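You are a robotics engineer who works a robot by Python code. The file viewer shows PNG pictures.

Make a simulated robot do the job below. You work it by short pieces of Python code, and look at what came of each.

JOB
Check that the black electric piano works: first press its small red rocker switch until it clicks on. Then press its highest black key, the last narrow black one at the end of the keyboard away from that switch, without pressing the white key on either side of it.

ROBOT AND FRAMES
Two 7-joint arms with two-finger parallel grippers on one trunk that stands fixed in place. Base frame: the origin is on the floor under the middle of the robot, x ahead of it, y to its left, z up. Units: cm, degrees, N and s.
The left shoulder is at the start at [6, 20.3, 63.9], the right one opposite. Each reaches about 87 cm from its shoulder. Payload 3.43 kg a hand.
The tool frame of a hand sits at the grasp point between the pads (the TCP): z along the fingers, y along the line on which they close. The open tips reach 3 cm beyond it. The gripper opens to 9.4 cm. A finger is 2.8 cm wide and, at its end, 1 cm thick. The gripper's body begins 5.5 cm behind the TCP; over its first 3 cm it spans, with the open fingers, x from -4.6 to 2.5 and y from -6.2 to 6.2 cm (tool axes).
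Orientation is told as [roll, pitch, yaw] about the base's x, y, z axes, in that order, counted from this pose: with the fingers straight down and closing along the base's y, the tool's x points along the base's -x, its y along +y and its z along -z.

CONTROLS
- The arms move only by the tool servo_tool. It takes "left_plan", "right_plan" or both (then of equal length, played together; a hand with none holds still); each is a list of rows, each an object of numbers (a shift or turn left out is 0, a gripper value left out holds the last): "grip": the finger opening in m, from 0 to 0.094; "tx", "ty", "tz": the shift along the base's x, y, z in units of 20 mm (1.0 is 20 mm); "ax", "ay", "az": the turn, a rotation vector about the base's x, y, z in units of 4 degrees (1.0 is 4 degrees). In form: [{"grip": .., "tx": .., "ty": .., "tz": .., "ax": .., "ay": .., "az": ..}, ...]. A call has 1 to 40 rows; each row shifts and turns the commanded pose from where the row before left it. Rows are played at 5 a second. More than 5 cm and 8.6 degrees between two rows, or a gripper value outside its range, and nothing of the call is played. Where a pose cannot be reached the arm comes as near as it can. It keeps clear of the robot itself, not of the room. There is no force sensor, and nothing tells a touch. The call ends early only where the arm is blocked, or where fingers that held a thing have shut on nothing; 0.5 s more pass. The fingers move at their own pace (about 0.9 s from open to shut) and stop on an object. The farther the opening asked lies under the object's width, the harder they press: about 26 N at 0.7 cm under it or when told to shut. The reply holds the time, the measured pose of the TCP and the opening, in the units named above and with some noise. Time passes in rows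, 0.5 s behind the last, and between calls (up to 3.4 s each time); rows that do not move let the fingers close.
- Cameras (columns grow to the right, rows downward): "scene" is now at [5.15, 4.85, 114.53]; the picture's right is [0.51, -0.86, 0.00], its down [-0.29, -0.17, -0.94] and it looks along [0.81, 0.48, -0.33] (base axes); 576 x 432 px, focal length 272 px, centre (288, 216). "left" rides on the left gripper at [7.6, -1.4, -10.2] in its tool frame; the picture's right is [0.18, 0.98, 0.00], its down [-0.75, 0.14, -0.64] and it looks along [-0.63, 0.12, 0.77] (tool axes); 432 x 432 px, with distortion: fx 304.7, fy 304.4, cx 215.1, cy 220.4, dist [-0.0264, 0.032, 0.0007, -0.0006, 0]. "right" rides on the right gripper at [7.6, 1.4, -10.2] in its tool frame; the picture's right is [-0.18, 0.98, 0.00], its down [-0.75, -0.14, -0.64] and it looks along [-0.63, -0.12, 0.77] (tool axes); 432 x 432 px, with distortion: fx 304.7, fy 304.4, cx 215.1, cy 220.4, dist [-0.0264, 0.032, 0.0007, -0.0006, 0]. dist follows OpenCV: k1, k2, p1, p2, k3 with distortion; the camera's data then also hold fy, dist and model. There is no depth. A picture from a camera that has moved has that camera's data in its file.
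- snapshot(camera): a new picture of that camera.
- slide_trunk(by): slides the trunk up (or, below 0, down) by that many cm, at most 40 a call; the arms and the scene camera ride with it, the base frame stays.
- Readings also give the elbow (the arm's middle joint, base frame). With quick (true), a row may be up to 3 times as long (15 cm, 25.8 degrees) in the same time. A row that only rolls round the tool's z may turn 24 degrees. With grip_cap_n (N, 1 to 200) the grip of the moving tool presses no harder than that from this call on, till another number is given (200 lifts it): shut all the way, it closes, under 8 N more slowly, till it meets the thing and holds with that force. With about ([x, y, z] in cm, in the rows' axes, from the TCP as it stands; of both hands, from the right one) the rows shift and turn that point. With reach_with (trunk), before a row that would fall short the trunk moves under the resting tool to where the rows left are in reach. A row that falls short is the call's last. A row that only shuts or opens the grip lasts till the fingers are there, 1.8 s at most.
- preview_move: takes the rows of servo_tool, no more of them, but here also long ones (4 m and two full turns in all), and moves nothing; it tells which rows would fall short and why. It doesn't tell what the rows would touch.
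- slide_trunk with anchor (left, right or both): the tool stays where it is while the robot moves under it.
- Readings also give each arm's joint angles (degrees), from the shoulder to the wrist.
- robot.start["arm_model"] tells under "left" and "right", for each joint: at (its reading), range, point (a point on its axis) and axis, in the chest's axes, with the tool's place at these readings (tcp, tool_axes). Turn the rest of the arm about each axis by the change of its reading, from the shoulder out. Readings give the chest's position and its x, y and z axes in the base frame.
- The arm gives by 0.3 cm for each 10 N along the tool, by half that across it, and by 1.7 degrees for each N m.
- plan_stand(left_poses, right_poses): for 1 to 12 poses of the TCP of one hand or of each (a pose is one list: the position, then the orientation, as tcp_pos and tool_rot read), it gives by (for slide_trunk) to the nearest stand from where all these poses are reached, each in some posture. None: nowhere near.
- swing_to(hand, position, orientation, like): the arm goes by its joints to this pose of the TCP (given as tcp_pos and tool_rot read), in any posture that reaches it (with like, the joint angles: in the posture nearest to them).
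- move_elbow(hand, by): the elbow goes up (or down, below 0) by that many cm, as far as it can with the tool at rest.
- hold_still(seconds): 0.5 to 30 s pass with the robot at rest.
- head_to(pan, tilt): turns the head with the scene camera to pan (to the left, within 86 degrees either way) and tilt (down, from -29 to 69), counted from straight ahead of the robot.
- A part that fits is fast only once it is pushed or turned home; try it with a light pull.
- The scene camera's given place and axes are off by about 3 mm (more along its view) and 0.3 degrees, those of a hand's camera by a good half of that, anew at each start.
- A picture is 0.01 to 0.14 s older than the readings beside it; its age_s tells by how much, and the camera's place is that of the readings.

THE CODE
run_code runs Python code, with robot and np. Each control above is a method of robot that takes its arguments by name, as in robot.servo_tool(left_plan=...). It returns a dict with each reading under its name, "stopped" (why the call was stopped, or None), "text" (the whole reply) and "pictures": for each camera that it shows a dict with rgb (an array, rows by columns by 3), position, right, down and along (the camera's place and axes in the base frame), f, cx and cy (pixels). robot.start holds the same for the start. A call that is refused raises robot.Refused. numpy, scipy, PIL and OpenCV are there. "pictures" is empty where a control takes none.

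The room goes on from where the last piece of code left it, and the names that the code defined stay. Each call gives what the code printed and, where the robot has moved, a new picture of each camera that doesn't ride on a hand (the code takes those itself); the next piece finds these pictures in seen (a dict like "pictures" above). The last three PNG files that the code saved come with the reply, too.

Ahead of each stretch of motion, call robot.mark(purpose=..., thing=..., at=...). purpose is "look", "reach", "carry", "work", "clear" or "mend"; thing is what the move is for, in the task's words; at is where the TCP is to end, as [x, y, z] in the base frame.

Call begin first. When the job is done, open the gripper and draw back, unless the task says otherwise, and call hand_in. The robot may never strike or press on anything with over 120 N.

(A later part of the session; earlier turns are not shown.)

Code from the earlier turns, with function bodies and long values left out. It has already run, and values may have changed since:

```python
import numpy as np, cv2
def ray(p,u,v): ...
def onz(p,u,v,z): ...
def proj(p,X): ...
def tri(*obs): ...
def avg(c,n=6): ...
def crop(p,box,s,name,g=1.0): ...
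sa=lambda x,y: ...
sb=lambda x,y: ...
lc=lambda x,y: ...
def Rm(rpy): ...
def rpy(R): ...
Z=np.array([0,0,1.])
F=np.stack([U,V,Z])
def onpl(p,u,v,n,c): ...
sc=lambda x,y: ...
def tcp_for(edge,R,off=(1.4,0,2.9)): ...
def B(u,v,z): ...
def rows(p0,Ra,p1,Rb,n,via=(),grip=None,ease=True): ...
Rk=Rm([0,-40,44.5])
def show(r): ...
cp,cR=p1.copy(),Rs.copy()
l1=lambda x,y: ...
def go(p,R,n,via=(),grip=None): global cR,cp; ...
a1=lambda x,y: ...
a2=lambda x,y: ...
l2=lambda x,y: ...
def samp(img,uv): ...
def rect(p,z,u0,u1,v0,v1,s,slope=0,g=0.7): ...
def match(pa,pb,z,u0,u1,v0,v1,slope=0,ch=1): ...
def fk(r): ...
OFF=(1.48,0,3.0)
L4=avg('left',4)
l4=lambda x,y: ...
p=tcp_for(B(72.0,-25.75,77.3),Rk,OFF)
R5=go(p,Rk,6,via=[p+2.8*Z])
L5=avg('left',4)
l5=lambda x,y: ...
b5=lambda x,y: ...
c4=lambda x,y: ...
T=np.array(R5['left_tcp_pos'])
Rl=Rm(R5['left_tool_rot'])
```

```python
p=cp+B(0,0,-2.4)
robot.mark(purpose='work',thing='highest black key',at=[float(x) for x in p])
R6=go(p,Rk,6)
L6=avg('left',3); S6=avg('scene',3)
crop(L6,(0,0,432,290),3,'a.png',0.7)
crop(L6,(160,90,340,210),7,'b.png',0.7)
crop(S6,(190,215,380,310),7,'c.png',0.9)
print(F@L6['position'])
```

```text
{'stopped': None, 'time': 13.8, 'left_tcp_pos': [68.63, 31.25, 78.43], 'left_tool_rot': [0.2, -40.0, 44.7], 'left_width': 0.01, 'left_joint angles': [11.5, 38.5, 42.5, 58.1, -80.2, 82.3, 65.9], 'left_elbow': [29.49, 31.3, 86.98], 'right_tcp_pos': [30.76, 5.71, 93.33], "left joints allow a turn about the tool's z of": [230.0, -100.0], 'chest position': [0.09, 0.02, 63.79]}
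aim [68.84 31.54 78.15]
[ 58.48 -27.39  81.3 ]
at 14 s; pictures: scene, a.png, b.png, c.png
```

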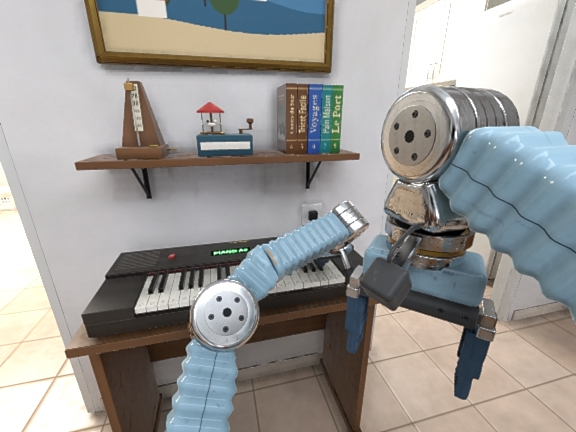

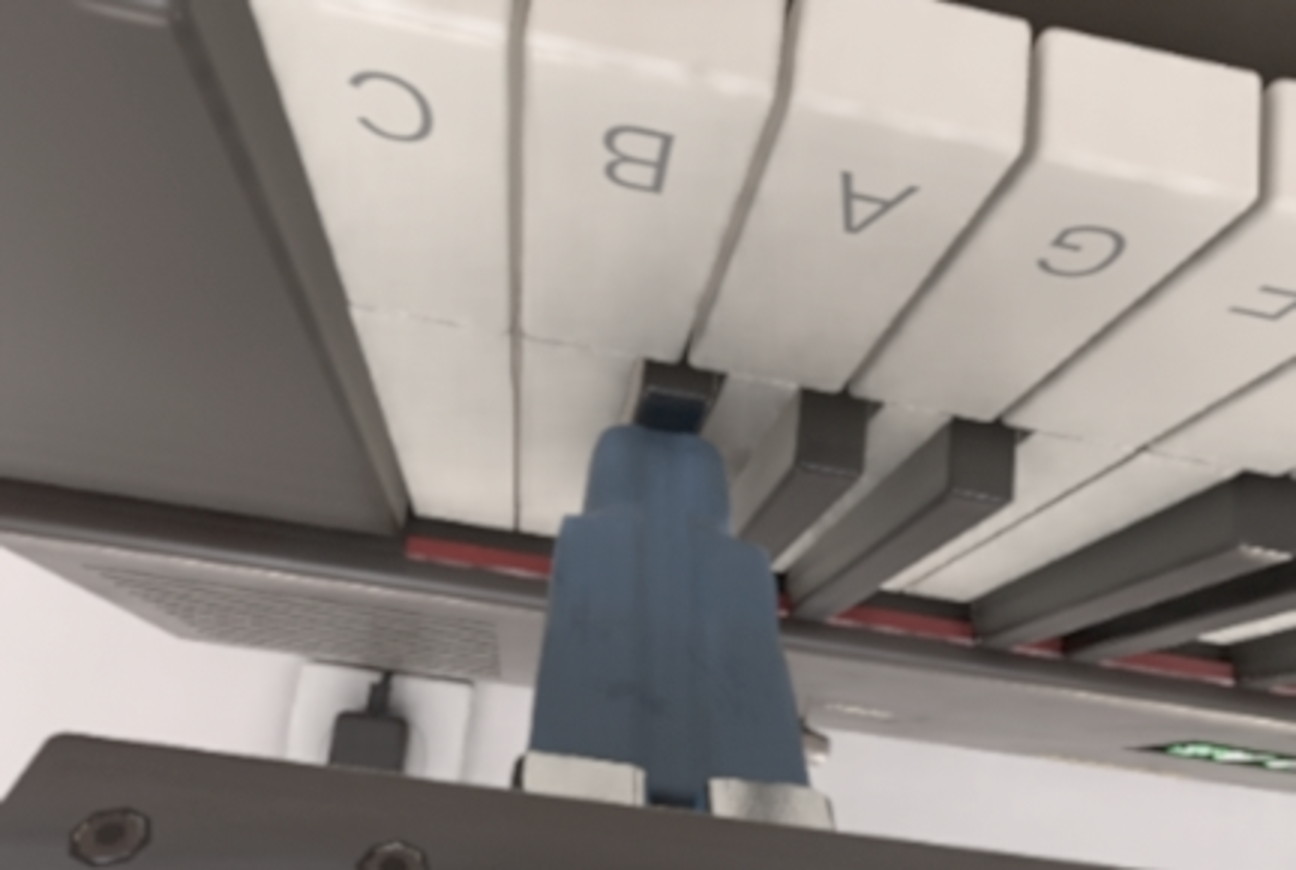

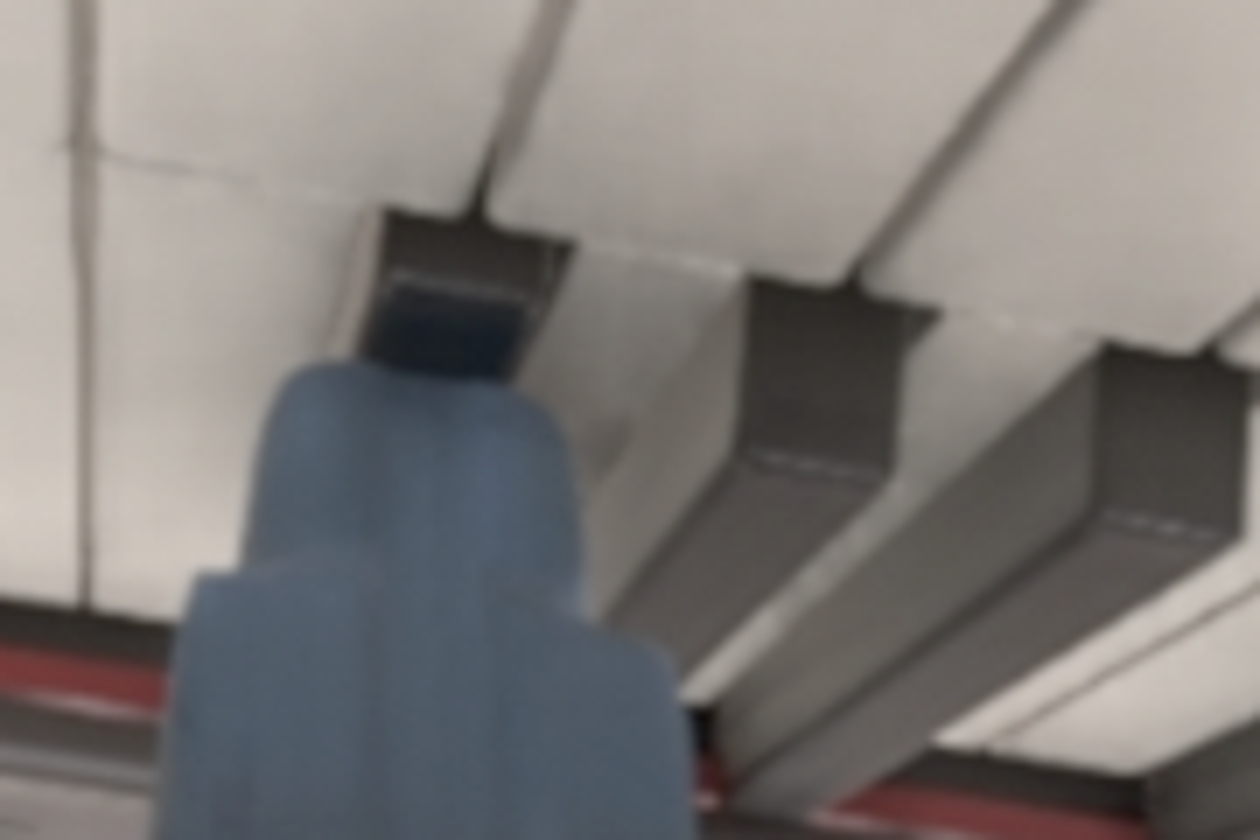

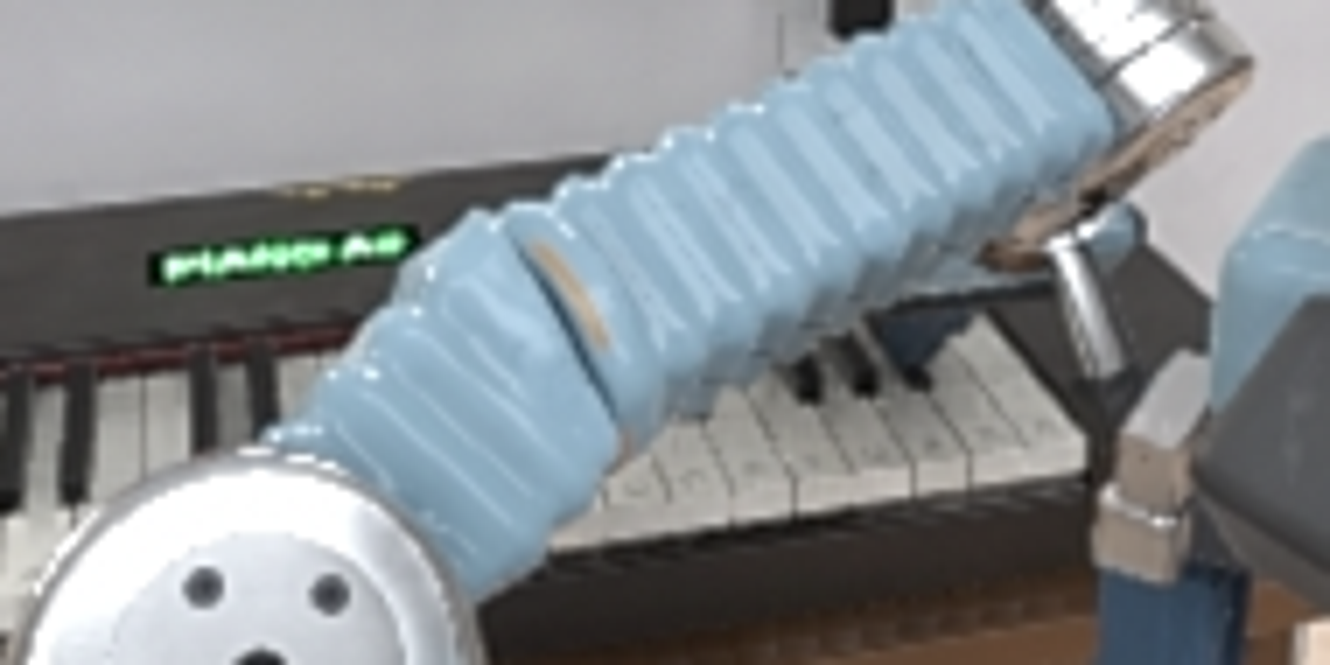

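```python
p=cp+B(-9,11,13)
pl=rows(cp,cR,p,Rk,10,via=[cp+8*Z,cp+12*Z])
h=0
for q in pl:
    q['grip']=0.094 if h>4 else 0.0
    h+=2*q['tz']
t=robot.preview_move(left_plan=pl)['text'];print(t)
if 'every row' in t:
    robot.mark(purpose='clear',thing='highest black key',at=[float(x) for x in p])
    r=robot.servo_tool(left_plan=pl);show(r);cp=p
    L7=avg('left',3); S7=avg('scene',3)
    crop(L7,(0,0,432,290),3,'a.png',0.7)
    crop(S7,(70,200,380,350),4,'b.png',0.9)
```

```text
every row is in reach
{'stopped': None, 'time': 16.2, 'left_tcp_pos': [54.68, 33.05, 91.43], 'left_tool_rot': [0.3, -40.0, 44.5], 'left_width': 9.33, 'left_joint angles': [18.2, 14.8, 47.1, 69.2, -66.0, 89.9, 59.9], 'left_elbow': [17.12, 32.21, 94.37], 'right_tcp_pos': [30.77, 5.72, 93.32], "left joints allow a turn about the tool's z of": [230.0, -110.0], 'chest position': [0.06, 0.02, 63.85]}
at 16 s; pictures: scene, a.png, b.png
```

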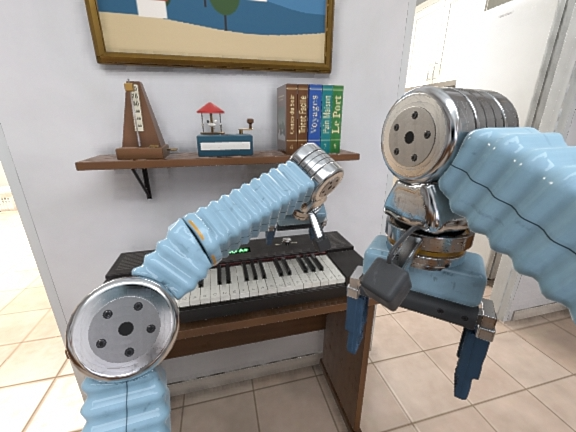

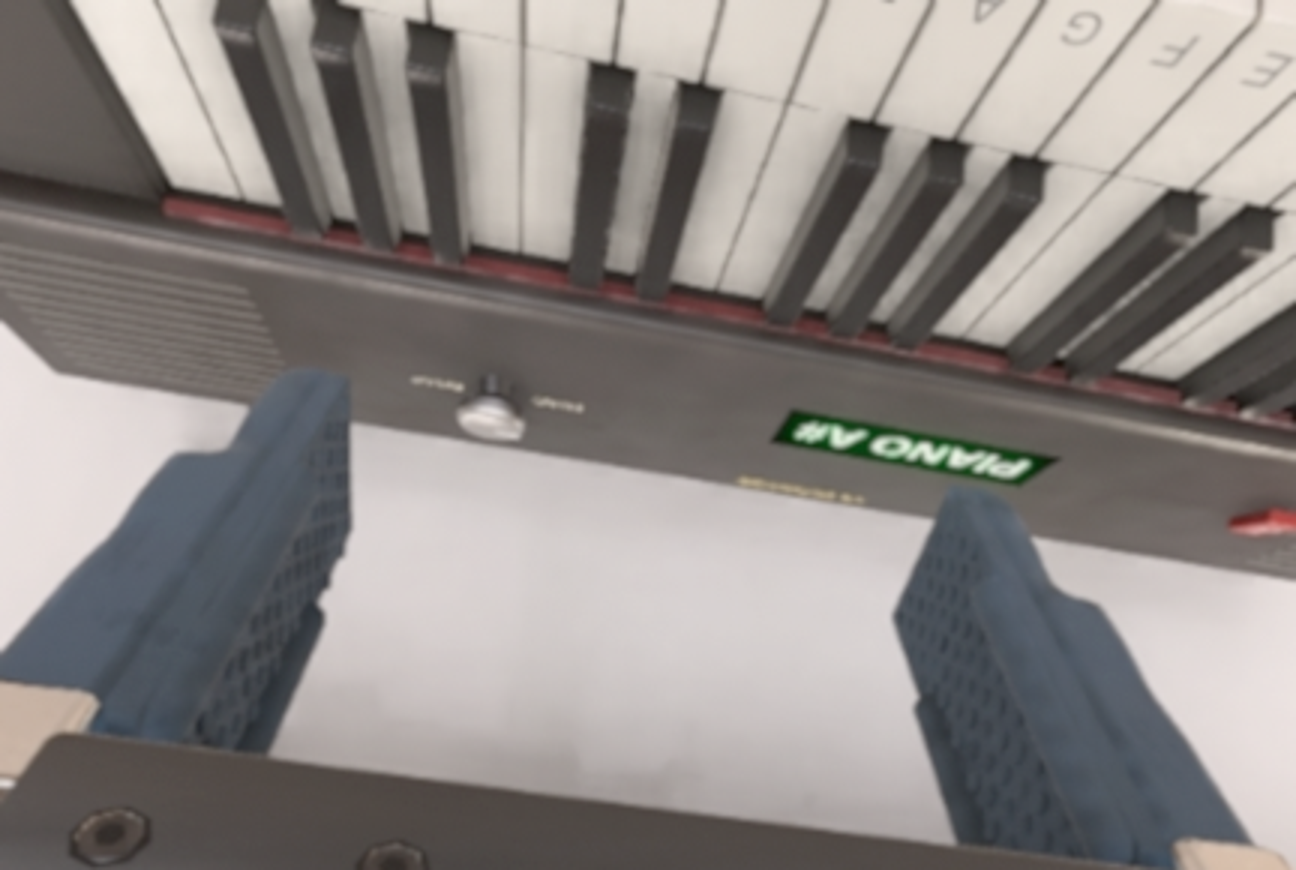

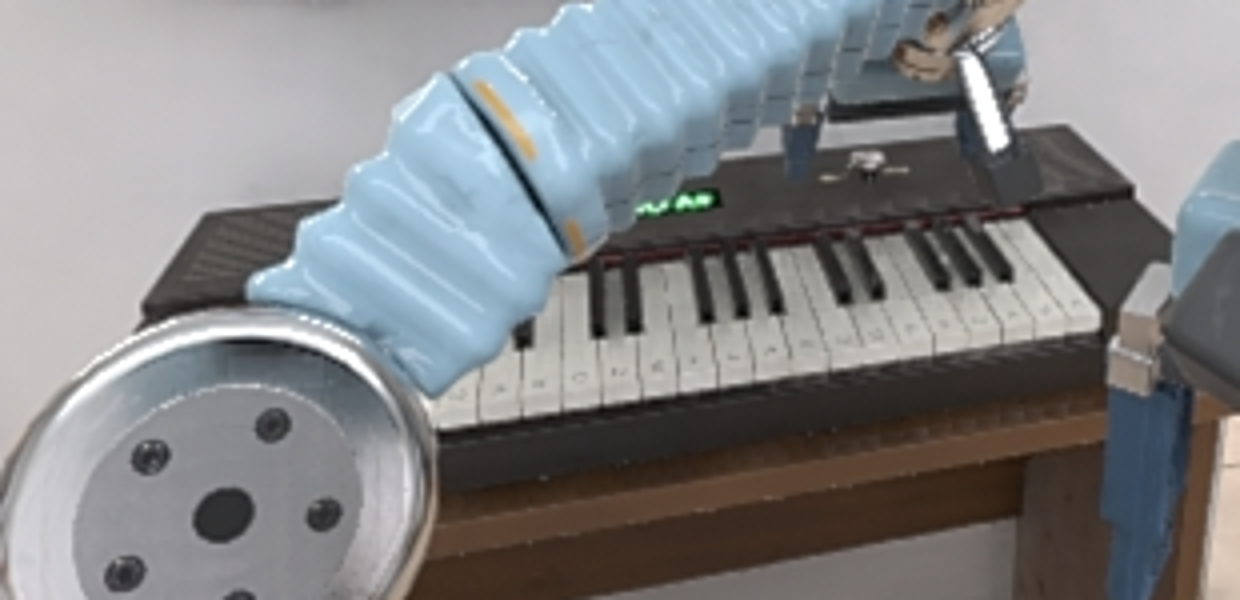

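Request:
hand_in()

```text
Handed in.
```

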